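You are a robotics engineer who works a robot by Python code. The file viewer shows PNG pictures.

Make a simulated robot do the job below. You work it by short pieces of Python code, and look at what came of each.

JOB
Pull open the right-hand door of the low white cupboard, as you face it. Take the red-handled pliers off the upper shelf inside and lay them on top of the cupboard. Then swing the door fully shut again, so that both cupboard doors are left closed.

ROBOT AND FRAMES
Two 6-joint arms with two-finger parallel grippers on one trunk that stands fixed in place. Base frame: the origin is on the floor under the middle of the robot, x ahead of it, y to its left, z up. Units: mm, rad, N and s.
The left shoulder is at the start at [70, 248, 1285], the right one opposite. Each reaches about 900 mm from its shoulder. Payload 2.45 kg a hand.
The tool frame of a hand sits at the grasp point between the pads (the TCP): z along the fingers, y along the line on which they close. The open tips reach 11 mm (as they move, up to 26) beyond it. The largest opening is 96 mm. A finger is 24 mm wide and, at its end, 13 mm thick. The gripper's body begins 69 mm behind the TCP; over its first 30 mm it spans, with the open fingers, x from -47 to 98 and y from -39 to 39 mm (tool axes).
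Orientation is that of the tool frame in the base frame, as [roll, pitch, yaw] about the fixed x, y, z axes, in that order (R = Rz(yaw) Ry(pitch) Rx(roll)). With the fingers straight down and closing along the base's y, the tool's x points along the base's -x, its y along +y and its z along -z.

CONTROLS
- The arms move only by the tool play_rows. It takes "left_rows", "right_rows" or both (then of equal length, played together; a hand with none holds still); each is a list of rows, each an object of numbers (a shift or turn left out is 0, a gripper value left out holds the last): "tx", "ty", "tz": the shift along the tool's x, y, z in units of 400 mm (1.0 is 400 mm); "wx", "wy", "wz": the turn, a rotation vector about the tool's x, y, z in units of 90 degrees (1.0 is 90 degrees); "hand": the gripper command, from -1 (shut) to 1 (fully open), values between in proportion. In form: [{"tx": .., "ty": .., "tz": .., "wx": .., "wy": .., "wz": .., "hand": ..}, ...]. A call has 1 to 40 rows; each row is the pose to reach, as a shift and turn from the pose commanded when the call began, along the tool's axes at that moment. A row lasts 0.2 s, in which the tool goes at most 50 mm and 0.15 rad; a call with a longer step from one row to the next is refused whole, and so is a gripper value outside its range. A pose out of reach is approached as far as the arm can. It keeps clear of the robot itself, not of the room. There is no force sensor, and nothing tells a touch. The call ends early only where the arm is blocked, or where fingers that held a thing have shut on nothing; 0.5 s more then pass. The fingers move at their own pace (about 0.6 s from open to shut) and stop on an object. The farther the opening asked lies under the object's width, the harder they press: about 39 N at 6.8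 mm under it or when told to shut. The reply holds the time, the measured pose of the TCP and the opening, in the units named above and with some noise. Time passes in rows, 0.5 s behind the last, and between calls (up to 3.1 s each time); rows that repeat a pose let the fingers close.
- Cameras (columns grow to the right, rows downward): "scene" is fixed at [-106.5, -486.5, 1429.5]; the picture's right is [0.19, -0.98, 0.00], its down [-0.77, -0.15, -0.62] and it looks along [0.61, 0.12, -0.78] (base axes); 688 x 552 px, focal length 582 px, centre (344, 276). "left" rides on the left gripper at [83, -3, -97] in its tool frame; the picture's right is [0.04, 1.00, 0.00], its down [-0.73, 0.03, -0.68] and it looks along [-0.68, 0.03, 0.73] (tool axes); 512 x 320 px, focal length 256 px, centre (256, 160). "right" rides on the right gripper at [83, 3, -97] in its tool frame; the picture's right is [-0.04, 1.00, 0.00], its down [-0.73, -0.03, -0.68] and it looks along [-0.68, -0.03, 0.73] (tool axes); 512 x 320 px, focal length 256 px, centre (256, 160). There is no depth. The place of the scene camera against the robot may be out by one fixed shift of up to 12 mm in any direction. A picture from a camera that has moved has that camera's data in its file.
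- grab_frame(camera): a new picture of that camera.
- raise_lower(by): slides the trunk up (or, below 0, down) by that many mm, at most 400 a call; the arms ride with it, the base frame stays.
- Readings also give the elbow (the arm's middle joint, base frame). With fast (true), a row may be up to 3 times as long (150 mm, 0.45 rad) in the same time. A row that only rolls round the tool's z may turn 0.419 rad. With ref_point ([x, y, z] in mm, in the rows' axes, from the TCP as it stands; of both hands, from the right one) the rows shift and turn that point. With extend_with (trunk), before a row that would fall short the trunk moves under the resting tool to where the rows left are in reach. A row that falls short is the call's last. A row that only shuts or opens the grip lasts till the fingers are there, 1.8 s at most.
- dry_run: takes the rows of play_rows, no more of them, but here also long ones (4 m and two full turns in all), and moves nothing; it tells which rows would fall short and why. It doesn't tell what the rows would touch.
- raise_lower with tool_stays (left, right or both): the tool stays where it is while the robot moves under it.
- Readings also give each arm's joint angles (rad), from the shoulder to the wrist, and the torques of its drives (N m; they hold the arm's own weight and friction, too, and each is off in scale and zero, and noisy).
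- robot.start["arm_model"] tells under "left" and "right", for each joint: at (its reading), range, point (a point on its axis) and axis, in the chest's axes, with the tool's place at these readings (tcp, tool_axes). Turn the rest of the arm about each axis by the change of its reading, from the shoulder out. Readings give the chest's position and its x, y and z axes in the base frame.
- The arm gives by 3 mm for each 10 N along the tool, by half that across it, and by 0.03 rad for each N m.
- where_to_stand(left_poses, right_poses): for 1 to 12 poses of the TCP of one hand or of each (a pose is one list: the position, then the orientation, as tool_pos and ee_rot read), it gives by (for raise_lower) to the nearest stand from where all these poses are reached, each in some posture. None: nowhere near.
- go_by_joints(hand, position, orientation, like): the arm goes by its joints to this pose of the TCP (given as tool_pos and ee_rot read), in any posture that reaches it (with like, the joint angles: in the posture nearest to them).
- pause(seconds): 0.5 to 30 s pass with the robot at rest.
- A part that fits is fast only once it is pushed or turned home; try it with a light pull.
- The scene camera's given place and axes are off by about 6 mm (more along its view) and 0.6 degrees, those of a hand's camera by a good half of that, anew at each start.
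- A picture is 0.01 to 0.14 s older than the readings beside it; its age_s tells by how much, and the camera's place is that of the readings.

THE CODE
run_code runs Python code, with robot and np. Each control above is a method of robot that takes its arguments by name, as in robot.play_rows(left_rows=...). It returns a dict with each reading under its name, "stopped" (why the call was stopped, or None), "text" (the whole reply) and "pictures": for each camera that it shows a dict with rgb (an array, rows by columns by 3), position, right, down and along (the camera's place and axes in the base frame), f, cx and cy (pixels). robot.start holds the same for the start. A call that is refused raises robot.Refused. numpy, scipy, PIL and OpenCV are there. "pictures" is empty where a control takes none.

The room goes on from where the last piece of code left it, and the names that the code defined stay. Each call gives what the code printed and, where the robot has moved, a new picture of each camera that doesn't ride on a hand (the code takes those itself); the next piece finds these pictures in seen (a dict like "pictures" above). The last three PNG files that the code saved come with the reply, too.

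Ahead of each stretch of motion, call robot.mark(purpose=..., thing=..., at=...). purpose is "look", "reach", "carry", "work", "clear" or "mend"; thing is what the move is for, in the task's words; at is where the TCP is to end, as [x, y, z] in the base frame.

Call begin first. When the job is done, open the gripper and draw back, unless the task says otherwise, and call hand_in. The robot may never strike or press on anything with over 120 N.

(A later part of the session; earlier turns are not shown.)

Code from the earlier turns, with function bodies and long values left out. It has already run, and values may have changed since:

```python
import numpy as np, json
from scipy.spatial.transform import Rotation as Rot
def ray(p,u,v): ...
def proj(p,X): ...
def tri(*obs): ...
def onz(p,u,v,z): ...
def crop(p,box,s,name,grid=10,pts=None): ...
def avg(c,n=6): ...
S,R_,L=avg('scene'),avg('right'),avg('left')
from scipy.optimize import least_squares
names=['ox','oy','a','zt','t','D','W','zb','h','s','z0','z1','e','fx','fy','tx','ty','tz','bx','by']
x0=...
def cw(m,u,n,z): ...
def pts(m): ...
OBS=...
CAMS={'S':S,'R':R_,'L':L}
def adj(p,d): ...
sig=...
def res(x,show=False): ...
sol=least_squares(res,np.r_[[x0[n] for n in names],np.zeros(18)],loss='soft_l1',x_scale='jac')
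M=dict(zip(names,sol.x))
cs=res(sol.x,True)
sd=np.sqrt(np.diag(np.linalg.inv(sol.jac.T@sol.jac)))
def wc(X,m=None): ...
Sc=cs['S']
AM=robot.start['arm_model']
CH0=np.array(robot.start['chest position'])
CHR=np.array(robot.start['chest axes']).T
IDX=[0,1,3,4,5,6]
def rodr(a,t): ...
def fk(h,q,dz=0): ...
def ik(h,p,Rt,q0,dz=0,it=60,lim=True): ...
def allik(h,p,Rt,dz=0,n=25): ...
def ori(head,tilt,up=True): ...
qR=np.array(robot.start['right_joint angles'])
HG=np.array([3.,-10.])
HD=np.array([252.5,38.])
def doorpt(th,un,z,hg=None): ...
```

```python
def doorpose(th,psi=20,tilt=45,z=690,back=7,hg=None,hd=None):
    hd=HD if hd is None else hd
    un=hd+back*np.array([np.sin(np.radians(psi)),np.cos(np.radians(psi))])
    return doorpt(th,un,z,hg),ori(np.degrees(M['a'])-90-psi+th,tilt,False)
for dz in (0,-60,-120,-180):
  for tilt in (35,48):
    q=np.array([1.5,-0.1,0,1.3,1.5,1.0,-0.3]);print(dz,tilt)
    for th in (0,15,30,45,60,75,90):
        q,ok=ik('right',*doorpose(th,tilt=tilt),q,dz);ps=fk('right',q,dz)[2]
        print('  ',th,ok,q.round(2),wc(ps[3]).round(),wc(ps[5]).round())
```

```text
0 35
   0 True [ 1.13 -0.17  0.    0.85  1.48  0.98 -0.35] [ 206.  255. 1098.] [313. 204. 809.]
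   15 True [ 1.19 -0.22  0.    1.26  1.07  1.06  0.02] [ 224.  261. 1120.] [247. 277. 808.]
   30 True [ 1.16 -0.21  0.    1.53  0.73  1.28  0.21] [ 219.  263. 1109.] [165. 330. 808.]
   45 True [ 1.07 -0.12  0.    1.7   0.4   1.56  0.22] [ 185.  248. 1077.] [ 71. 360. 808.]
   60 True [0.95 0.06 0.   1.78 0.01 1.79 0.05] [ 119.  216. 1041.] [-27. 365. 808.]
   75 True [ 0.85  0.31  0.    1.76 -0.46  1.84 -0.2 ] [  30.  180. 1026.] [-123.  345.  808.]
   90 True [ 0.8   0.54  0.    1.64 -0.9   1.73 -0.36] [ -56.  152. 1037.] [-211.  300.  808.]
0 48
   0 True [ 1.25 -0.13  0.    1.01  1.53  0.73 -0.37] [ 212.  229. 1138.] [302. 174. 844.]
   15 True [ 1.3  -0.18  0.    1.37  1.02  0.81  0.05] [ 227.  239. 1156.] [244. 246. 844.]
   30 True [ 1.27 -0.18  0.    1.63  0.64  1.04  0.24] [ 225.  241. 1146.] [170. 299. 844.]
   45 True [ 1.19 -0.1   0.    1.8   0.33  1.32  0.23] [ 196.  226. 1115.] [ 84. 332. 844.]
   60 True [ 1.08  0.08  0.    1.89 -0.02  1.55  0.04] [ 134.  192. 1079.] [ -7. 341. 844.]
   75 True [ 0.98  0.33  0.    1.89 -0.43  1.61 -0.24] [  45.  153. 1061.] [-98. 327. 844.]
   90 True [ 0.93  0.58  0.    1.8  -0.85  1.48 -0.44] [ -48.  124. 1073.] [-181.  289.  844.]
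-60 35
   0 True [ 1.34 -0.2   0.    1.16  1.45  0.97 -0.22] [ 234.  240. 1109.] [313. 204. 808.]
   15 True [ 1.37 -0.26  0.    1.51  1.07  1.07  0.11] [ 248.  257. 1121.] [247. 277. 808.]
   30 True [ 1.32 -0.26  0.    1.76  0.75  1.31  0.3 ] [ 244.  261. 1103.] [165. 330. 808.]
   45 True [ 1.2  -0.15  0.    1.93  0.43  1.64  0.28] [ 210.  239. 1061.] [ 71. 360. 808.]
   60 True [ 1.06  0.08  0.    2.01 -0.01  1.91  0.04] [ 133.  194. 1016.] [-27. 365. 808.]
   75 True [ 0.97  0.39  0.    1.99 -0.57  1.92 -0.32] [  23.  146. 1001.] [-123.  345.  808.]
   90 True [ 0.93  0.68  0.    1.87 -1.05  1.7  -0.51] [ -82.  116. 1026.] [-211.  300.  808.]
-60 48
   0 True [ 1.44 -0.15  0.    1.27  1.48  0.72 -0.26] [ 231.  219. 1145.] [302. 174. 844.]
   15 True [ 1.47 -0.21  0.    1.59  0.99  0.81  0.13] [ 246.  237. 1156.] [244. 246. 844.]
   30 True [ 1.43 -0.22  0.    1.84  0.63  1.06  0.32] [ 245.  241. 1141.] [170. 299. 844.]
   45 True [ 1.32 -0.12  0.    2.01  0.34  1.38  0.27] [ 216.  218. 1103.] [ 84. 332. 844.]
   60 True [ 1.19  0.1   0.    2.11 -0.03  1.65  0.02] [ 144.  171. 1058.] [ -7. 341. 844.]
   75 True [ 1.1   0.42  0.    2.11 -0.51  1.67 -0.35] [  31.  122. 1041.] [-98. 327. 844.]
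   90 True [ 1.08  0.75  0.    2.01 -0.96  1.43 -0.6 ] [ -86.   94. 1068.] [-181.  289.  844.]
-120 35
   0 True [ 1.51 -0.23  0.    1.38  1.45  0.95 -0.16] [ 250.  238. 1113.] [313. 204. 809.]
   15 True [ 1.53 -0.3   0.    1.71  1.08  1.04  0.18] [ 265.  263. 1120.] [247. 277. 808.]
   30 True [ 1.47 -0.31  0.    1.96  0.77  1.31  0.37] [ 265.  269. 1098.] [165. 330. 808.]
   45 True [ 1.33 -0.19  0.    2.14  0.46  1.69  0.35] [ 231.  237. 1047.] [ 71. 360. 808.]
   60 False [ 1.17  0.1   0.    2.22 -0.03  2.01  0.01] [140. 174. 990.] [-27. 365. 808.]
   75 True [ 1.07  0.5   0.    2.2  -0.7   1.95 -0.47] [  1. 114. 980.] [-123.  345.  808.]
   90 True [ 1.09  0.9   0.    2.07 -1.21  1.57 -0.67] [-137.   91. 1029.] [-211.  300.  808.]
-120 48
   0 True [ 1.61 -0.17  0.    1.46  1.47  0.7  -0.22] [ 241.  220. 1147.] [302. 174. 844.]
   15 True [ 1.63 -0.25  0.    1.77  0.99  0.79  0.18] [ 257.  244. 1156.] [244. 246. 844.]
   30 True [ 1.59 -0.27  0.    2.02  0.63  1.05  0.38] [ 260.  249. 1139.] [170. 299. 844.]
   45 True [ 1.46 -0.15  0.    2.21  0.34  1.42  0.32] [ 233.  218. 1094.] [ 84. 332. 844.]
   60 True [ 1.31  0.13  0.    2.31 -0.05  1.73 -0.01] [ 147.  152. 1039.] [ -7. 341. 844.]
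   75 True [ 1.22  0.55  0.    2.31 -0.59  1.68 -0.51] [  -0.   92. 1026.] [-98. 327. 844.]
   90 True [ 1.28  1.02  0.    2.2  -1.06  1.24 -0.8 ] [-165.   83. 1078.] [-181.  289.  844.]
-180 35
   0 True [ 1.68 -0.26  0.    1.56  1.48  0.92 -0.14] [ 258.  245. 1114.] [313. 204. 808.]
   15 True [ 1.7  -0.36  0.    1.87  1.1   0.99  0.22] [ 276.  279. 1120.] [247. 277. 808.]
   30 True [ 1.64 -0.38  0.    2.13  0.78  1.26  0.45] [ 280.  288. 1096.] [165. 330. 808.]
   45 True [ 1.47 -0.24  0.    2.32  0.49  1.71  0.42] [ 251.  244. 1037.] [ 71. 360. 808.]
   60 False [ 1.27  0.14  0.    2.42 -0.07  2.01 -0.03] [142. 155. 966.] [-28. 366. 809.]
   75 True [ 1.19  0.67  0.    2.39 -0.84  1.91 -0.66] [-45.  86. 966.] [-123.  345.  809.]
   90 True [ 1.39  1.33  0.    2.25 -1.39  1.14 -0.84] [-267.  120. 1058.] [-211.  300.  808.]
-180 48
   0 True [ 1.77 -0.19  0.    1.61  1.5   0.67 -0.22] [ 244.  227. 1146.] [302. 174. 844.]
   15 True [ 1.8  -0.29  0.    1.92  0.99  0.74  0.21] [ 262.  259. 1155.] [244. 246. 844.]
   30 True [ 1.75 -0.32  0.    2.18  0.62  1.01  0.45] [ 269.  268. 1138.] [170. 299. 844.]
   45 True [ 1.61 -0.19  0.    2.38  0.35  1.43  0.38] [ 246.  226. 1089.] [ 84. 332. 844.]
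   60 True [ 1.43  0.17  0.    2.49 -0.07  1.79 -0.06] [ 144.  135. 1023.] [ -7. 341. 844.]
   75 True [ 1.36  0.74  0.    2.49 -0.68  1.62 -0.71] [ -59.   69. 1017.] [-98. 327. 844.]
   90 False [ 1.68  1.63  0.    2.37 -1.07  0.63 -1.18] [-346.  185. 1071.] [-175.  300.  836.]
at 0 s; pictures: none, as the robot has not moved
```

```python
from scipy.spatial.transform import RotationSpline, Slerp
from scipy.interpolate import CubicSpline, PchipInterpolator
def meas(r,h='right'): return np.array(r[h+'_tool_pos'],float),Rot.from_euler('xyz',r[h+'_ee_rot']).as_matrix()
CMD=list(meas(robot.start));GAP=96.;LAST=robot.start
def g2h(g): return float(np.clip(g/48-1,-1,1))
def mkrows(poses,gaps=None):
    p0,R0=CMD;rows=[]
    for i,(p,Rm) in enumerate(poses):
        t=R0.T@(p-p0)/400;w=Rot.from_matrix(R0.T@Rm).as_rotvec()/(np.pi/2)
        d=dict(zip(['tx','ty','tz','wx','wy','wz'],map(float,np.r_[t,w])))
        if gaps is not None:d['hand']=g2h(gaps[i])
        rows.append(d)
    return rows
def path(wps,v=40,w=0.12,start=None,ease=(True,True)):
    wps=[tuple(start or CMD)]+list(wps)
    Ps=np.array([a[0] for a in wps]);Rs=Rot.from_matrix([a[1] for a in wps])
    d=np.maximum(np.linalg.norm(np.diff(Ps,axis=0),axis=1)/v,(Rs[1:]*Rs[:-1].inv()).magnitude()/w);s=np.r_[0,np.cumsum(d)]
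    if len(wps)==2: fp=lambda t:Ps[0]+np.outer(t/s[-1],Ps[1]-Ps[0]);fr=Slerp(s,Rs)
    else: fp=PchipInterpolator(s,Ps);fr=RotationSpline(s,Rs)
    t=np.linspace(0,s[-1],600);pp=fp(t);rr=fr(t)
    c=np.r_[0,np.cumsum(np.maximum(np.linalg.norm(np.diff(pp,axis=0),axis=1)/v,(rr[1:]*rr[:-1].inv()).magnitude()/w))]
    n=1
    while True:
        k=np.arange(n);st=np.ones(n)
        if ease[0]:st=np.minimum(st,(k+1)/2.5)
        if ease[1]:st=np.minimum(st,(n-k)/3)
        if st.sum()>=c[-1]:break
        n+=1
    tt=np.clip(np.interp(np.cumsum(st)/st.sum()*c[-1],c,t),0,s[-1])
    return list(zip(fp(tt),fr(tt).as_matrix()))
def report(r):
    p,Rm=meas(r)
    print('t',r['time_s'],'stopped',r['stopped'],'| pos',p,'cup',wc(p).round(1),'| err',(p-CMD[0]).round(1),Rot.from_matrix(Rm@CMD[1].T).as_rotvec().round(3),'gap',r['right_finger_gap'])
    print('  q',r['right_joint angles'],'tq',r['right_joint torques'],'elbow',wc(r['right_elbow']).round(),'chest',r['chest position'])
def play(poses,gaps=None,**kw):
    global CMD,LAST,GAP
    r=robot.play_rows(right_rows=mkrows(poses,gaps),**kw);CMD=list(poses[-1]);LAST=r
    if gaps is not None:GAP=gaps[-1]
    report(r)
    if r['stopped']:print(r['text'])
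    return r
def dry(poses): 
    r=robot.dry_run(right_rows=mkrows(poses));print(r['text']);return r
def big(p,name,s=2,pts=None,grid=40): crop(p,(0,0,p['rgb'].shape[1],p['rgb'].shape[0]),s,name,grid,pts)
pg,Rg=doorpose(0,tilt=46)
pre=(pg-75*Rg[:,2],Rg)
ps=path([pre]);print(len(ps));d=dry(ps)
q=qR
for a in ps:
    q,ok=ik('right',*a,q);print(ok,q.round(2),wc(a[0]).round())
```

```text
14
every row is in reach
True [ 2.5   1.1   0.    2.33  1.33  0.82 -2.08] [ 11. 124. 980.]
True [ 2.36  0.91  0.    2.33  1.16  0.65 -1.75] [ 29. 122. 964.]
True [ 2.23  0.71  0.    2.31  0.88  0.55 -1.26] [ 51. 119. 944.]
True [ 2.11  0.53  0.    2.28  0.63  0.54 -0.81] [ 73. 116. 924.]
True [ 2.02  0.37  0.    2.24  0.51  0.57 -0.45] [ 96. 114. 904.]
True [ 1.94  0.22  0.    2.18  0.48  0.6  -0.2 ] [118. 111. 884.]
True [ 1.86  0.1   0.    2.1   0.53  0.62 -0.04] [140. 109. 864.]
True [ 1.8  -0.    0.    2.01  0.64  0.62  0.05] [162. 106. 844.]
True [ 1.73 -0.09  0.    1.91  0.8   0.63  0.07] [184. 104. 824.]
True [ 1.66 -0.15  0.    1.78  0.98  0.64  0.05] [206. 101. 804.]
True [ 1.59 -0.2   0.    1.64  1.17  0.67 -0.02] [228.  99. 784.]
True [ 1.51 -0.24  0.    1.47  1.36  0.72 -0.11] [251.  96. 764.]
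True [ 1.45 -0.25  0.    1.35  1.48  0.77 -0.17] [265.  94. 751.]
True [ 1.41 -0.26  0.    1.28  1.53  0.79 -0.2 ] [273.  94. 744.]
at 0 s; pictures: scene
```

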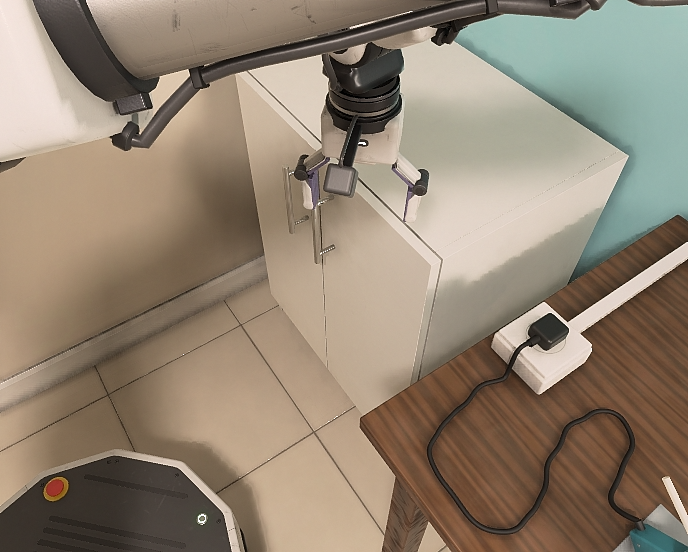

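```python
robot.mark(purpose='reach',thing='handle of the right-hand cupboard door',at=pg.tolist())
r=play(ps,list(np.maximum(42,np.linspace(90,10,len(ps)))))
R1=avg('right',3);S1=avg('scene',3)
pp=pts(M);big(R1,'a.png',2,[pp[k] for k in ['rb0','rb1','rp0','rp1','lb0','lb1','lp0','lp1','SF']])
```

```text
t 4.0 stopped None | pos [ 552.3 -248.9  745. ] cup [273.2  95.  745. ] | err [-0.6  1.4  1. ] [ 0.    -0.    -0.002] gap 41.7
  q [1.424, -0.267, 0.0, 1.307, 1.518, 0.792, -0.171] tq [22.32, -0.91, 0.24, -1.38, -0.14, 0.74, -0.01] elbow [ 256.  257. 1200.] chest [5.5, 0.3, 1283.6]
at 4 s; pictures: scene, a.png
```

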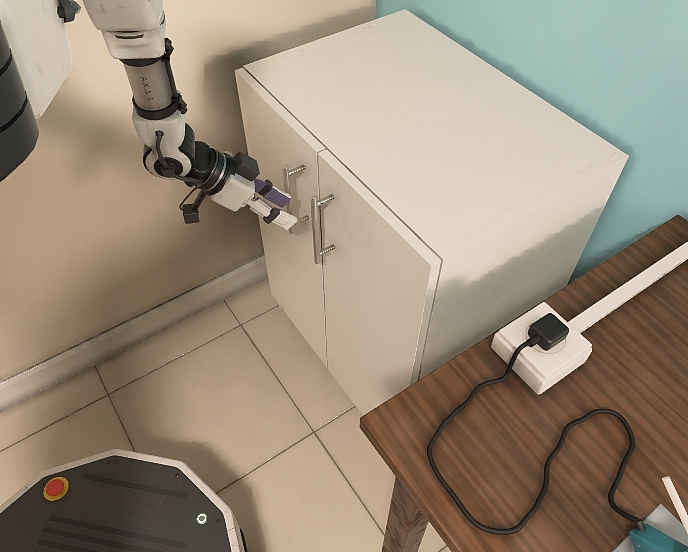

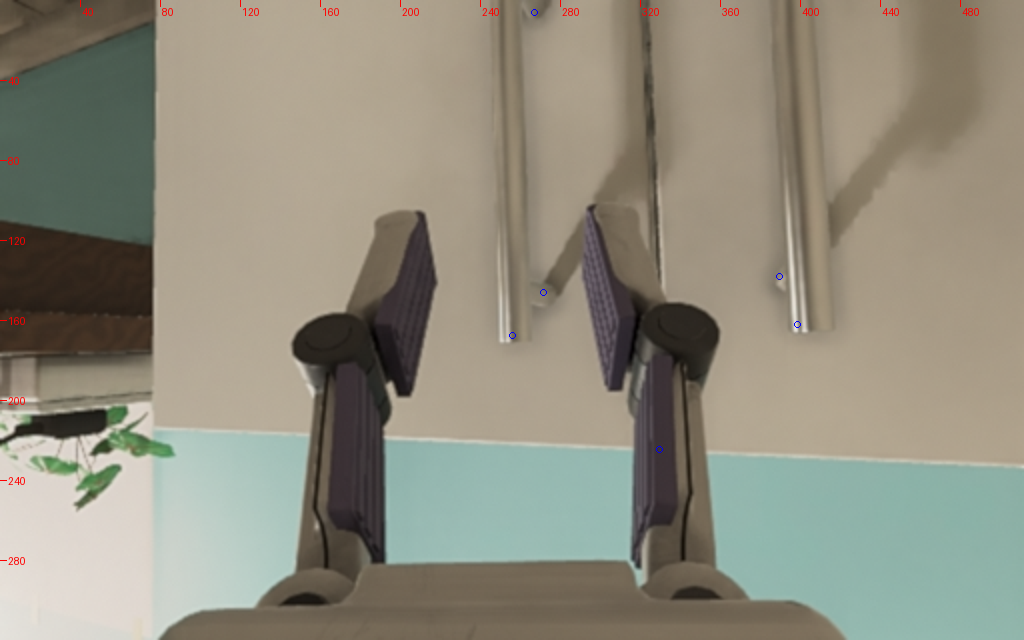

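```python
CAMS['R1']=R1
def adj_hand(p,p0,d):
    B0=np.c_[p0['right'],p0['down'],p0['along']];B=np.c_[p['right'],p['down'],p['along']];T=B@B0.T
    return adj(p,np.r_[T@d[:3],T@d[3:]])
OBS=[o for o in OBS if o[1]!='LF']+[('S','LF',235,70,.7),('S','LB',244,66,.7),('S','SF',318,152.5,.7),('S','SB',327,148.5,.7),('S','LC',405.5,9.5,.7),('S','rb1',314,198.5,1),
 ('R1','rb1',257.3,170.5,1),('R1','lb1',404.7,165,1),('R1','rp1',271,147,1.5),('R1','rp0',266.5,4,1.5),('R1','A',77,213.3,1)]
_pts=pts
def pts(m):
    d=_pts(m);d['LC']=cw(m,m['W'],-m['D'],m['zt']);return d
def res(x,show=False):
    m=dict(zip(names,x));pp=pts(m);r=[];cs={}
    for i,c in enumerate('SRL'):
        d=x[len(names)+6*i:len(names)+6*i+6];cs[c]=adj(CAMS[c],d*sig[c]);r+=list(d)
        if c=='R':cs['R1']=adj_hand(R1,R_,d*sig[c])
    for c,n,u,v,s in OBS:
        e=proj(cs[c],pp[n])-[u,v];r+=list(e/s)
        if show:print(c,n,e.round(1),end='; ')
    return cs if show else np.array(r)
sol=least_squares(res,sol.x,loss='soft_l1',x_scale='jac')
Mold=M;M=dict(zip(names,sol.x));cs=res(sol.x,True);Sc=cs['S']
dS=sol.x[len(names):len(names)+6]*sig['S'];dR=sol.x[len(names)+6:len(names)+12]*sig['R'];dL=sol.x[len(names)+12:]*sig['L']
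print();print({n:float(round(M[n],3)) for n in names});print(sol.x[len(names):]);print(pts(M)['rb1'],pts(Mold)['rb1'])
crop(S1,(120,100,360,280),5,'a.png',20)
```

```text
S A [0.  0.2]; R A [-0.2 -0.3]; S B [-0.1  0.1]; R B [0.4 0.3]; S C [-0.6  0. ]; R SF [ 0.9 -0.2]; R SB [-0.5  0.1]; L LB [ 0.1 -0. ]; L LFb [ 0.2 -0.3]; S LFb [-0.4  0.2]; R LFb [0.9 0.3]; S Sb [-0.4 -0.3]; R Sb [ 0.1 -0.9]; R rb0 [ 0.1 -0.1]; R rb1 [-0.2 -0.2]; R rp0 [-0.4  0.1]; R rp1 [-0.7  0. ]; R lb0 [ 0.1 -0.2]; R lb1 [1.8 1.6]; R lp0 [ 0.2 -0.2]; R lp1 [-0.3 -0.1]; S rb0 [ 0.1 -0.1]; S rp0 [ 0.6 -0. ]; S rp1 [ 1.  -0.2]; S lb1 [-0.4 -1.6]; S lb0 [0.3 0. ]; S lp0 [0.9 0.2]; S F [0.1 0.3]; L F [-0.  -0.1]; R F [0.3 0.7]; S T [-0.2 -0.1]; R T [-0.3  0.1]; S BX [0.3 0.6]; R BX [0.4 0.2]; S g1 [-0.5  0.8]; S g2 [1.7 1.3]; S LF [-0.7 -0.1]; S LB [-0.6  0.7]; S SF [-1.  -0.3]; S SB [ 0.1 -0.6]; S LC [0.9 0.1]; S rb1 [-0.2 -1.5]; R1 rb1 [-0.3 -0.5]; R1 lb1 [-0.3 -0.2]; R1 rp1 [1.5 0.3]; R1 rp0 [1.3 0.7]; R1 A [-0.2  1.1]; 
{'ox': 427.208, 'oy': -508.571, 'a': 0.787, 'zt': 797.654, 't': 19.973, 'D': 421.31, 'W': 596.227, 'zb': 87.531, 'h': 46.591, 's': 38.056, 'z0': 585.12, 'z1': 752.334, 'e': 19.758, 'fx': 781.079, 'fy': -5.733, 'tx': 652.063, 'ty': -892.529, 'tz': 750.332, 'bx': 340.592, 'by': -603.93}
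[-0.46  -0.333 -0.855  0.233 -0.664  0.343  0.028 -0.14  -1.308 -0.027
 -0.425 -0.08  -0.117  0.302 -0.26   0.353  0.805  0.184]
[ 577.778 -303.533  752.334] [ 577.991 -304.034  752.523]
at 4 s; pictures: a.png
```

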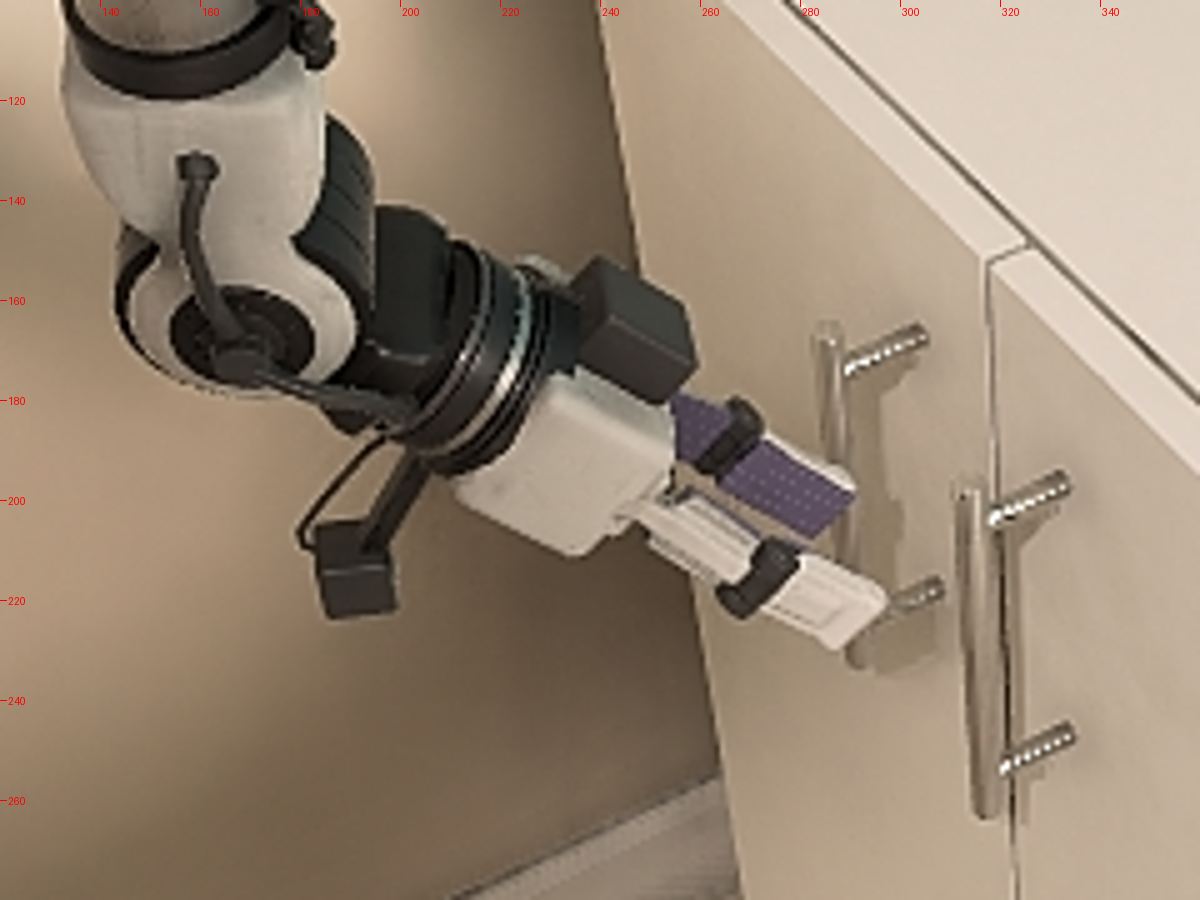

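```python
HD=np.array([M['W']/2-M['h'],M['s']])
DP=dict(tilt=46,z=686,back=6)
pg,Rg=doorpose(0,**DP)
robot.mark(purpose='reach',thing='handle of the right-hand cupboard door',at=pg.tolist())
ps=path([(pg,Rg)],v=30)
r=play(ps+[ps[-1]],[34]*len(ps)+[0])
R2=avg('right',2);S2=avg('scene',4);big(R2,'a.png');crop(S2,(200,120,460,300),5,'b.png',20)
```

```text
t 5.8 stopped None | pos [ 573.6 -297.5  687.5] cup [252.8  45.3 687.5] | err [-1.6  0.6  1.5] [-0.     0.003  0.007] gap 12.1
  q [1.237, -0.143, 0.0, 1.011, 1.499, 0.771, -0.337] tq [22.08, -0.49, 0.28, -2.46, -0.32, 0.74, 0.06] elbow [ 213.  230. 1133.] chest [5.5, -0.0, 1283.6]
at 6 s; pictures: scene, a.png, b.png
```

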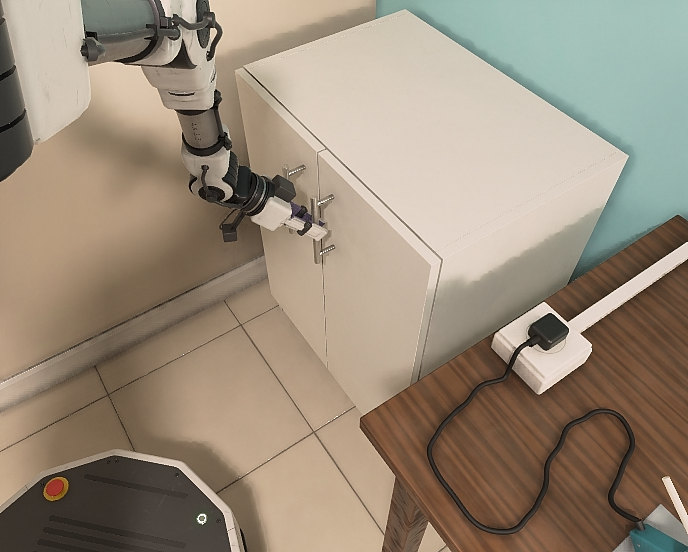

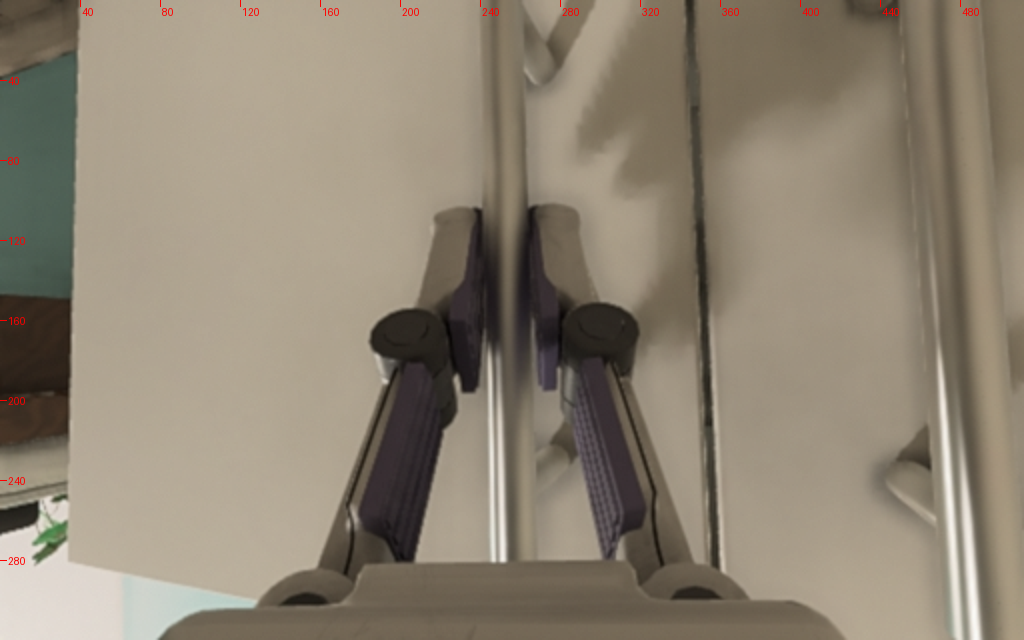

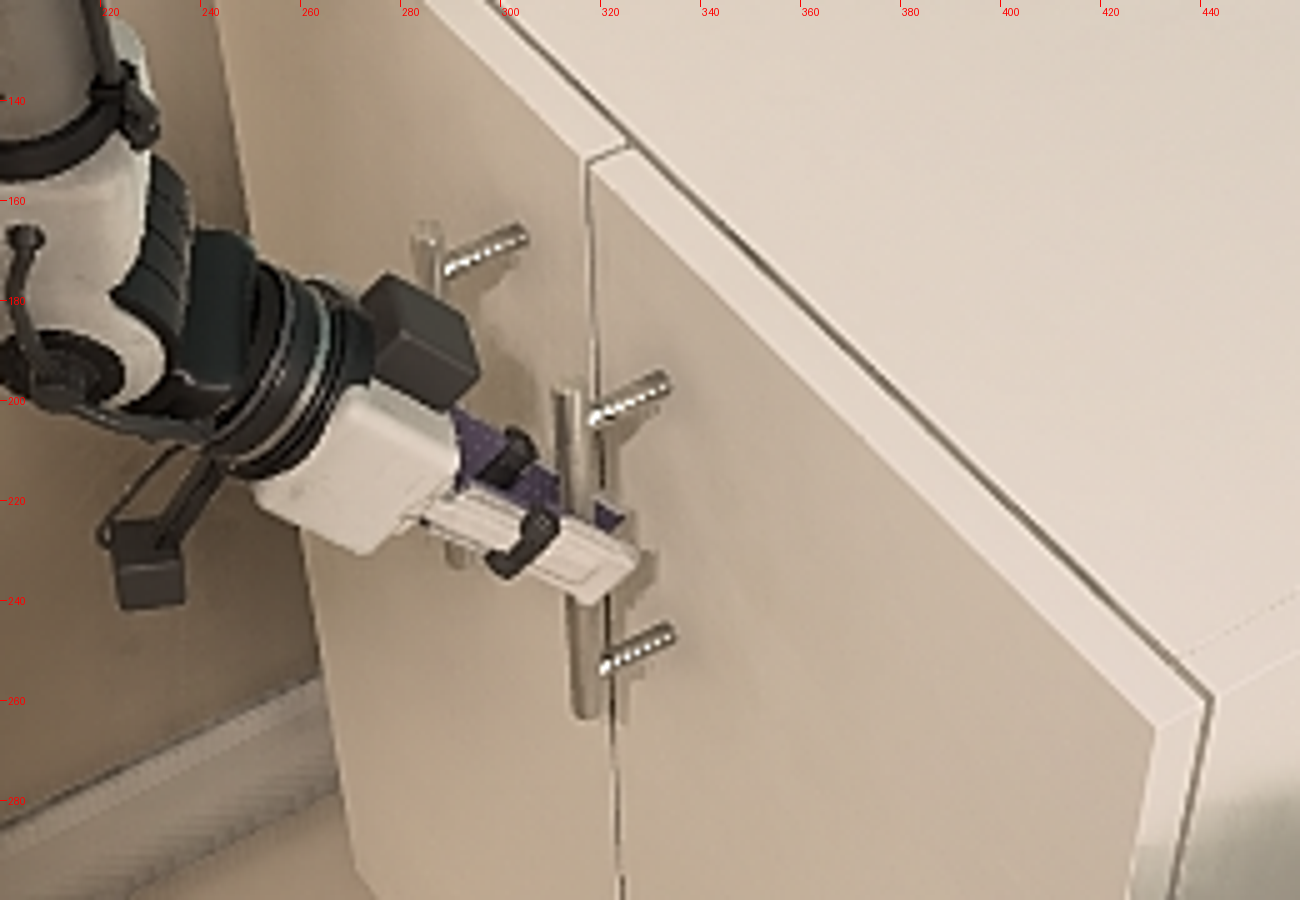

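```python
robot.mark(purpose='work',thing='pull open the right-hand cupboard door',at=doorpose(88,**DP)[0].tolist())
r=play([doorpose(t,**DP) for t in (1.5,4,8,13,19,24.5,28)])
R3=avg('right',2);S3=avg('scene',4);big(R3,'a.png')
def dcorn(th,hg=None): return [doorpt(th,un,M['zt'],hg) for un in [(0,0),(0,-18),(M['W']/2-1.5,0),(M['W']/2-1.5,-18)]]
crop(adj(S3,dS),(200,140,460,320),5,'b.png',20,dcorn(28))
crop(adj(S3,dS),(410,240,460,290),16,'c.png',5,dcorn(28))
```

```text
t 7.6 stopped None | pos [ 456.9 -253.2  688.8] cup [201.9 159.2 688.8] | err [-1.   4.9  2.8] [ 0.015 -0.003  0.014] gap 12.1
  q [1.26, -0.195, 0.0, 1.599, 0.668, 1.052, 0.251] tq [18.99, 4.99, 0.21, 2.98, 2.39, 1.67, -0.02] elbow [ 227.  243. 1142.] chest [6.1, 2.0, 1285.0]
at 8 s; pictures: scene, a.png, b.png, c.png
```

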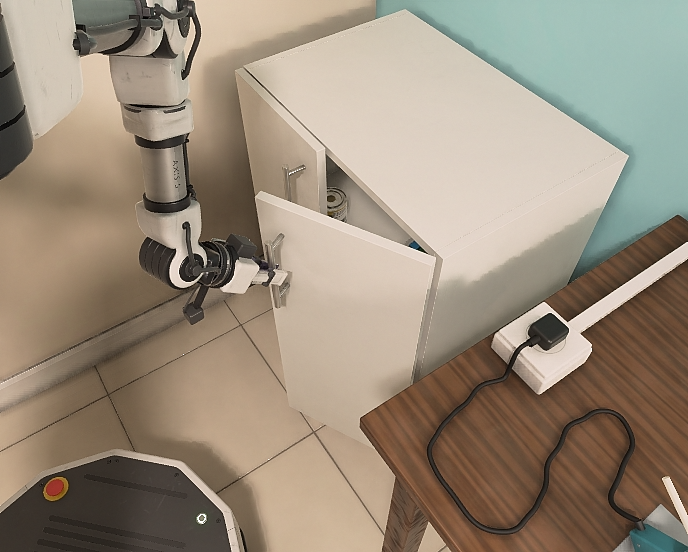

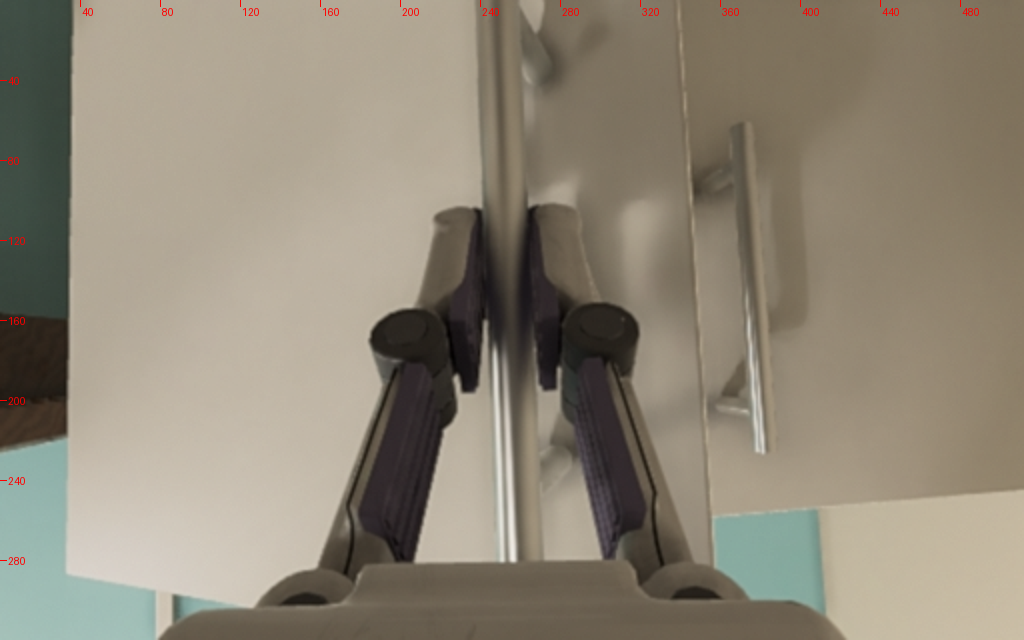

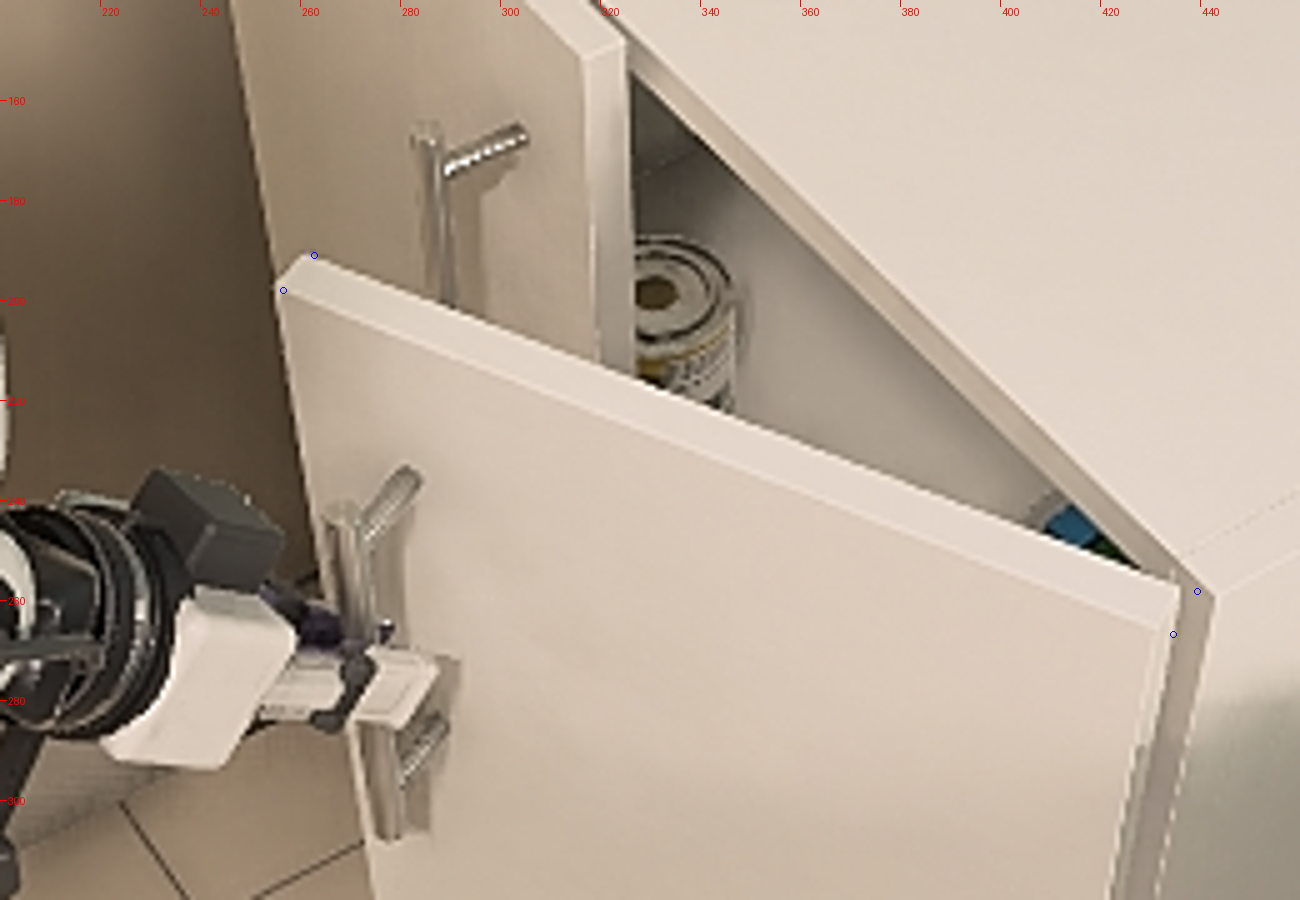

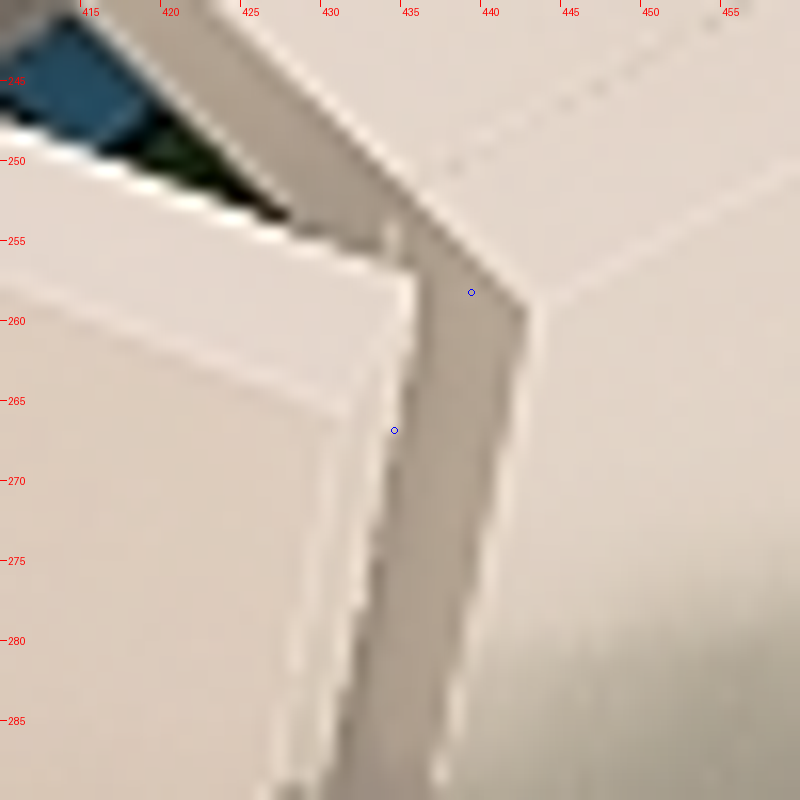

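```python
HG=np.array([0.,0.])
robot.mark(purpose='work',thing='pull open the right-hand cupboard door',at=doorpose(90,**DP)[0].tolist())
ps=[doorpose(t,**DP) for t in (30.5,35,41,47.5,54,60.5,67,73.5,80,85,88.5,90)]
d=dry(ps)
if 'every row' in d['text']:
    r=play(ps)
    R4=avg('right',2);S4=adj(avg('scene',4),dS);big(R4,'a.png')
    crop(S4,(200,140,460,420),4,'b.png',20,dcorn(90))
```

```text
every row is in reach
t 10.3 stopped None | pos [ 215.  -360.1  686.9] cup [-44.6 255.1 686.9] | err [-1.7  0.4  0.9] [-0.    -0.002  0.008] gap 12.1
  q [0.894, 0.539, 0.0, 1.789, -0.834, 1.555, -0.443] tq [7.57, 6.84, 0.27, 4.66, 0.16, 0.12, 0.1] elbow [ -40.  137. 1061.] chest [4.9, -1.4, 1285.7]
at 10 s; pictures: scene, a.png, b.png
```

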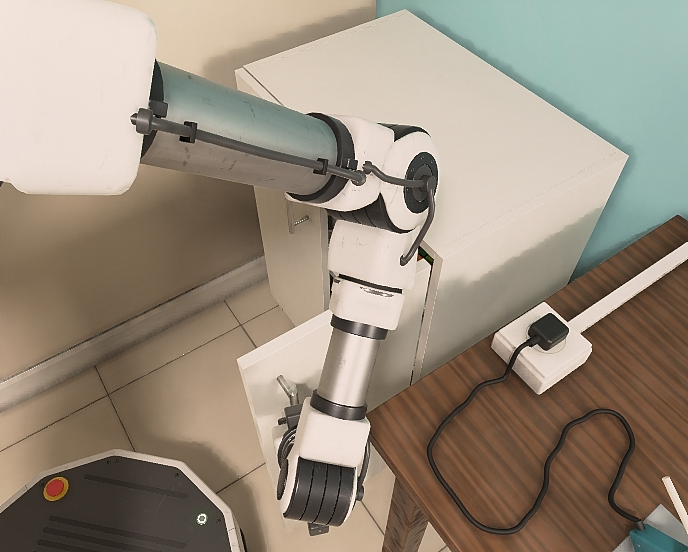

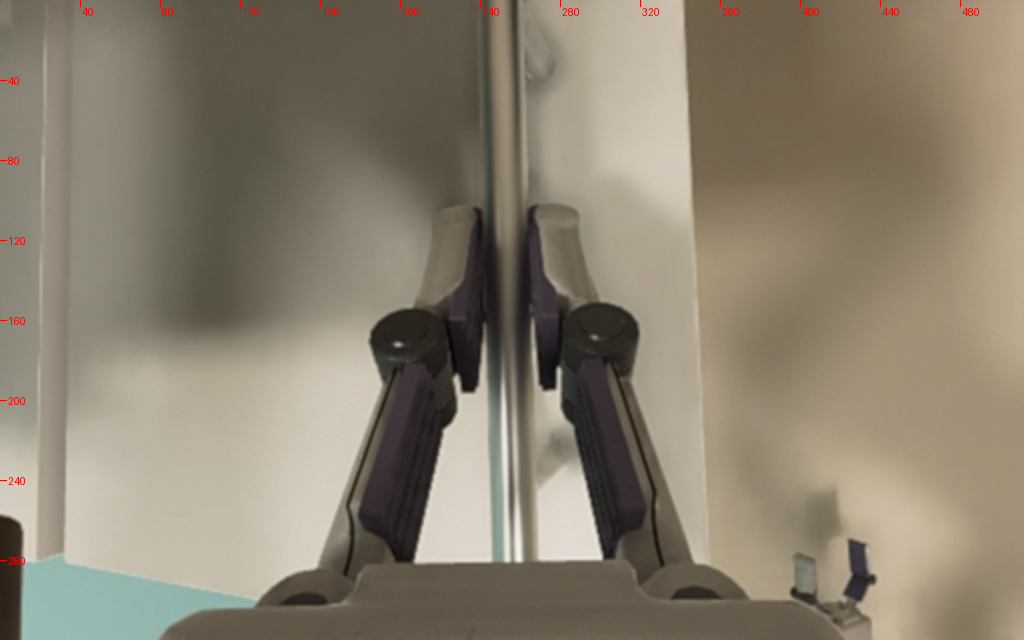

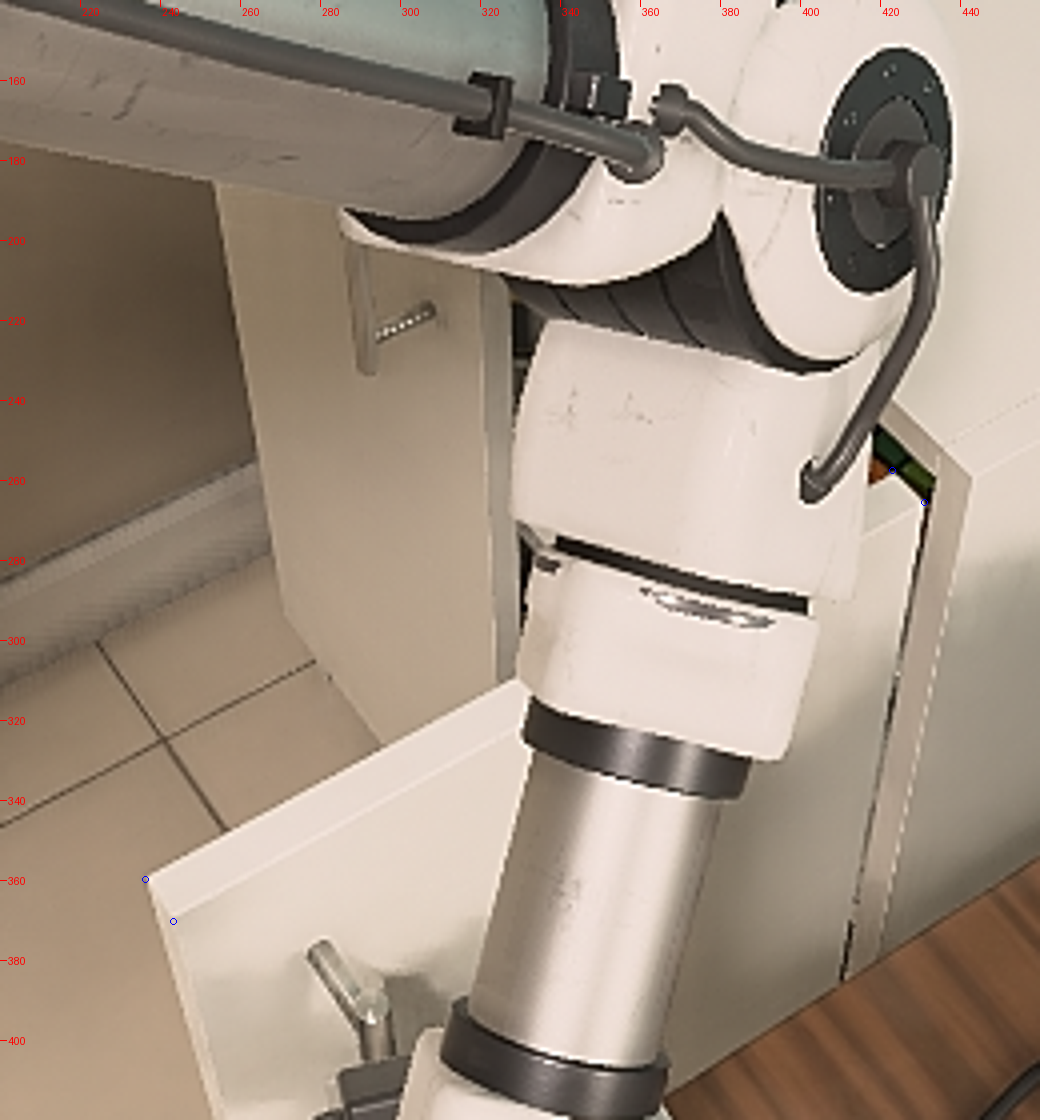

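```python
UA=np.array([np.cos(M['a']),np.sin(M['a']),0]);NA=np.array([-np.sin(M['a']),np.cos(M['a']),0]);O=np.array([M['ox'],M['oy'],0]);CB=np.c_[UA,NA,[0,0,1]]
def C(u,n,z):return O+CB@[u,n,z]
def onplane(p,u,v,ax,val):
    o,d=ray(p,u,v);o=CB.T@(o-O);d=CB.T@d;return o+d*(val-o[ax])/d[ax]
print('shelf/side',onplane(Sc,330,174.3,0,578),onplane(Sc,338,170.7,0,578))
BOX={'door':[(0,18),(0,298),(85,798)],'handle':[(-44,0),(245,258),(585,753)],'ldoor':[(299,597),(-18,0),(85,798)],'lhandle':[(338,351),(0,44),(585,753)],
'top':[(0,597),(-421,-20),(779,798)],'rside':[(0,18),(-421,-20),(0,798)],'table':[(-1200,-114),(-430,202),(660,751)],'leg':[(-200,-130),(120,190),(0,700)],'socket':[(-215,-128),(-90,0),(750,820)],'wall':[(713,900),(-500,2000),(0,2500)]}
def spheres(q,dz,gap):
    p,Rm,ps,ax=fk('right',q,dz);L_=[]
    tip=11+15*np.sqrt(max(0,1-(gap/96)**2))
    for s in(-1,1):
        for x in(-6,6):
            for z in np.linspace(tip-6,tip-45,5):L_.append((x,s*(gap/2+6.5),z,7,'fing'))
        for x in(-9,9):L_.append((x,s*(gap/2+16),tip-52,11,'knuck'))
        L_.append((0,s*(gap/4+22),-50,13,'link'))
        for x in(-12,12):
            for z in(-84,-110):L_.append((x,s*23,z,17,'body'))
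        L_.append((-35,s*10,-82,14,'box'))
    L_+=[(86,0,-100,20,'cam'),(60,0,-120,16,'mount'),(0,0,-140,38,'flange'),(0,0,-170,42,'flange')]
    X=[p+Rm@a[:3] for a in L_];rr=[a[3] for a in L_];nm=[a[4] for a in L_]
    for s in(-15,15):X.append(ps[5]+s*ax[5]);rr.append(44);nm.append('wrist')
    for t in np.linspace(0.15,1,7):X.append(ps[5]+(ps[4]-ps[5])*t);rr.append(46);nm.append('fore')
    X.append(ps[3]);rr.append(62);nm.append('elbow')
    for t in np.linspace(0.15,1,5):X.append(ps[3]+(ps[1]-ps[3])*t);rr.append(55);nm.append('upper')
    return (np.array(X)-O)@CB,np.array(rr),nm
def clear(q,dz,gap,skip=()):
    X,rr,nm=spheres(q,dz,gap);out=[]
    for k,b in BOX.items():
        if k in skip:continue
        b=np.array(b);d=np.linalg.norm(np.maximum(0,np.maximum(b[:,0]-X,X-b[:,1])),axis=1)-rr;i=d.argmin();out.append((int(d[i]),k,nm[i]))
    return sorted(out)[:2]
def check(ps,gaps,dz=None,q=None,skip=()):
    dz=LAST['chest position'][2]-CH0[2] if dz is None else dz
    q=np.array(LAST['right_joint angles']) if q is None else q
    if np.isscalar(gaps):gaps=[gaps]*len(ps)
    for a,g in zip(ps,gaps):
        q,ok=ik('right',*a,q,dz);print(ok,q[IDX].round(2),wc(a[0]).round(),clear(q,dz,g,skip))
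    return q
H0=np.degrees(M['a'])-90
p90,R90=doorpose(90,**DP)
wps=[(p90-55*R90[:,2],R90),(C(-75,285,815),ori(H0+55,52,False)),(C(10,280,862),ori(H0+35,58,False)),(C(120,235,830),ori(H0+12,60,False)),(C(160,170,700),ori(H0,60,False))]
ps=path(wps);print(len(ps));check(ps,34)
```

```text
shelf/side [ 578.    -201.308  446.936] [ 578.    -225.449  446.94 ]
17
True [ 0.89  0.57  1.8  -0.85  1.56 -0.45] [-56. 257. 695.] [(8, 'handle', 'fing'), (23, 'door', 'fing')]
True [ 0.89  0.64  1.86 -0.93  1.58 -0.51] [-76. 264. 715.] [(16, 'handle', 'fing'), (27, 'table', 'knuck')]
True [ 0.95  0.73  2.01 -0.96  1.58 -0.59] [-81. 271. 752.] [(23, 'handle', 'fing'), (39, 'table', 'knuck')]
True [ 1.02  0.79  2.18 -0.92  1.6  -0.66] [-80. 278. 787.] [(32, 'handle', 'fing'), (46, 'door', 'fing')]
True [ 1.06  0.81  2.31 -0.84  1.65 -0.67] [-76. 284. 813.] [(41, 'door', 'fing'), (50, 'handle', 'fing')]
True [ 1.1   0.75  2.42 -0.7   1.74 -0.62] [-63. 288. 832.] [(34, 'door', 'fing'), (60, 'handle', 'fing')]
False [ 1.17  0.59  2.51 -0.49  1.83 -0.46] [-34. 287. 851.] [(27, 'door', 'fing'), (70, 'handle', 'fing')]
False [ 1.26  0.36  2.51 -0.21  1.85 -0.18] [  0. 282. 861.] [(28, 'door', 'fing'), (72, 'handle', 'fing')]
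False [1.36 0.15 2.51 0.03 1.75 0.11] [ 30. 275. 861.] [(28, 'door', 'fing'), (76, 'handle', 'fing')]
True [ 1.46 -0.05  2.51  0.21  1.55  0.35] [ 62. 265. 854.] [(37, 'door', 'fing'), (85, 'handle', 'fing')]
True [ 1.55 -0.2   2.42  0.33  1.32  0.51] [ 95. 251. 844.] [(54, 'door', 'fing'), (95, 'handle', 'fing')]
True [ 1.59 -0.25  2.3   0.42  1.11  0.57] [122. 233. 828.] [(72, 'door', 'knuck'), (109, 'handle', 'fing')]
True [ 1.58 -0.24  2.16  0.49  0.99  0.55] [140. 214. 801.] [(78, 'door', 'knuck'), (114, 'handle', 'knuck')]
True [ 1.52 -0.2   2.02  0.53  0.92  0.49] [152. 198. 769.] [(88, 'door', 'knuck'), (114, 'handle', 'knuck')]
True [ 1.45 -0.17  1.88  0.57  0.86  0.43] [158. 184. 735.] [(95, 'door', 'knuck'), (120, 'handle', 'knuck')]
True [ 1.39 -0.14  1.78  0.6   0.83  0.4 ] [160. 175. 712.] [(97, 'door', 'knuck'), (122, 'handle', 'body')]
True [ 1.37 -0.13  1.74  0.61  0.81  0.38] [160. 170. 700.] [(97, 'door', 'knuck'), (122, 'handle', 'body')]
at 10 s; pictures: none, as the robot has not moved
```

```python
wps=[(p90-55*R90[:,2],R90),(C(-75,245,820),ori(H0+58,52,False)),(C(10,200,872),ori(H0+35,58,False)),(C(100,170,858),ori(H0+14,60,False)),(C(160,150,820),ori(H0,60,False))]
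ps=path(wps);print(len(ps));q=check(ps,32);dry(ps)
for dz in (-180,-220,-260,-300):
  for tilt in (50,60,70):
    q2,ok=ik('right',C(160,-110,470),ori(H0,tilt,False),q,dz);print(dz,tilt,ok,q2[IDX].round(2),clear(q2,dz,70))
```

```text
15
True [ 0.89  0.56  1.8  -0.85  1.56 -0.45] [-55. 259. 694.] [(6, 'handle', 'fing'), (23, 'door', 'fing')]
True [ 0.89  0.64  1.86 -0.93  1.58 -0.51] [-76. 267. 715.] [(16, 'handle', 'fing'), (30, 'table', 'knuck')]
True [ 0.98  0.76  2.   -0.99  1.54 -0.59] [-82. 262. 752.] [(15, 'handle', 'fing'), (31, 'table', 'knuck')]
True [ 1.11  0.9   2.15 -0.99  1.44 -0.68] [-80. 254. 789.] [(22, 'handle', 'fing'), (39, 'table', 'fing')]
True [ 1.26  1.04  2.28 -0.92  1.33 -0.77] [-75. 245. 820.] [(43, 'door', 'fing'), (43, 'handle', 'fing')]
True [ 1.38  1.09  2.38 -0.78  1.29 -0.81] [-61. 235. 840.] [(38, 'door', 'fing'), (61, 'handle', 'fing')]
True [ 1.49  1.02  2.46 -0.59  1.33 -0.76] [-36. 222. 858.] [(37, 'door', 'fing'), (79, 'handle', 'fing')]
True [ 1.56  0.84  2.5  -0.39  1.4  -0.58] [ -7. 208. 870.] [(45, 'door', 'fing'), (94, 'handle', 'fing')]
True [ 1.6   0.63  2.5  -0.2   1.42 -0.34] [ 19. 196. 872.] [(47, 'door', 'fing'), (108, 'handle', 'fing')]
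True [ 1.64  0.42  2.46 -0.02  1.36 -0.09] [ 47. 186. 869.] [(45, 'door', 'fing'), (117, 'handle', 'fing')]
True [1.68 0.23 2.4  0.14 1.25 0.13] [ 75. 178. 864.] [(52, 'door', 'fing'), (126, 'handle', 'fing')]
True [1.71 0.07 2.32 0.27 1.1  0.3 ] [104. 169. 857.] [(68, 'door', 'fing'), (138, 'handle', 'fing')]
True [ 1.72 -0.04  2.21  0.41  0.94  0.4 ] [132. 159. 842.] [(88, 'door', 'fing'), (149, 'handle', 'knuck')]
True [ 1.7  -0.1   2.11  0.51  0.84  0.43] [151. 153. 828.] [(99, 'door', 'knuck'), (151, 'top', 'fing')]
True [ 1.69 -0.12  2.06  0.56  0.8   0.43] [160. 150. 820.] [(106, 'door', 'knuck'), (148, 'top', 'fing')]
every row is in reach
-180 50 True [ 1.07  0.21  0.66  1.05  0.34 -0.49] [(52, 'top', 'fore'), (65, 'door', 'elbow')]
-180 60 True [ 1.09  0.24  0.6   1.87  0.18 -1.31] [(26, 'top', 'fore'), (64, 'door', 'fore')]
-180 70 False [ 1.02  0.26  0.37  2.86  0.38 -2.43] [(8, 'top', 'fore'), (42, 'door', 'elbow')]
-220 50 True [ 1.23  0.23  0.93  0.82  0.41 -0.27] [(40, 'top', 'fore'), (76, 'door', 'fore')]
-220 60 True [ 1.26  0.26  0.88  1.26  0.2  -0.74] [(14, 'top', 'fore'), (73, 'door', 'fore')]
-220 70 True [ 1.25  0.28  0.75  2.75  0.22 -2.24] [(-8, 'top', 'fore'), (67, 'door', 'fore')]
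-260 50 True [ 1.37  0.25  1.12  0.72  0.46 -0.21] [(33, 'top', 'fore'), (79, 'door', 'fore')]
-260 60 True [ 1.4   0.28  1.07  1.02  0.24 -0.54] [(7, 'top', 'fore'), (75, 'door', 'fore')]
-260 70 True [ 1.4   0.31  0.96  2.45  0.17 -1.98] [(-15, 'top', 'fore'), (71, 'door', 'fore')]
-300 50 True [ 1.49  0.27  1.27  0.68  0.5  -0.19] [(27, 'top', 'fore'), (79, 'door', 'fore')]
-300 60 True [ 1.52  0.3   1.22  0.95  0.27 -0.5 ] [(2, 'top', 'fore'), (74, 'door', 'fore')]
-300 70 True [ 1.52  0.33  1.11  2.19  0.17 -1.76] [(-20, 'top', 'fore'), (70, 'door', 'fore')]
at 10 s; pictures: scene
```

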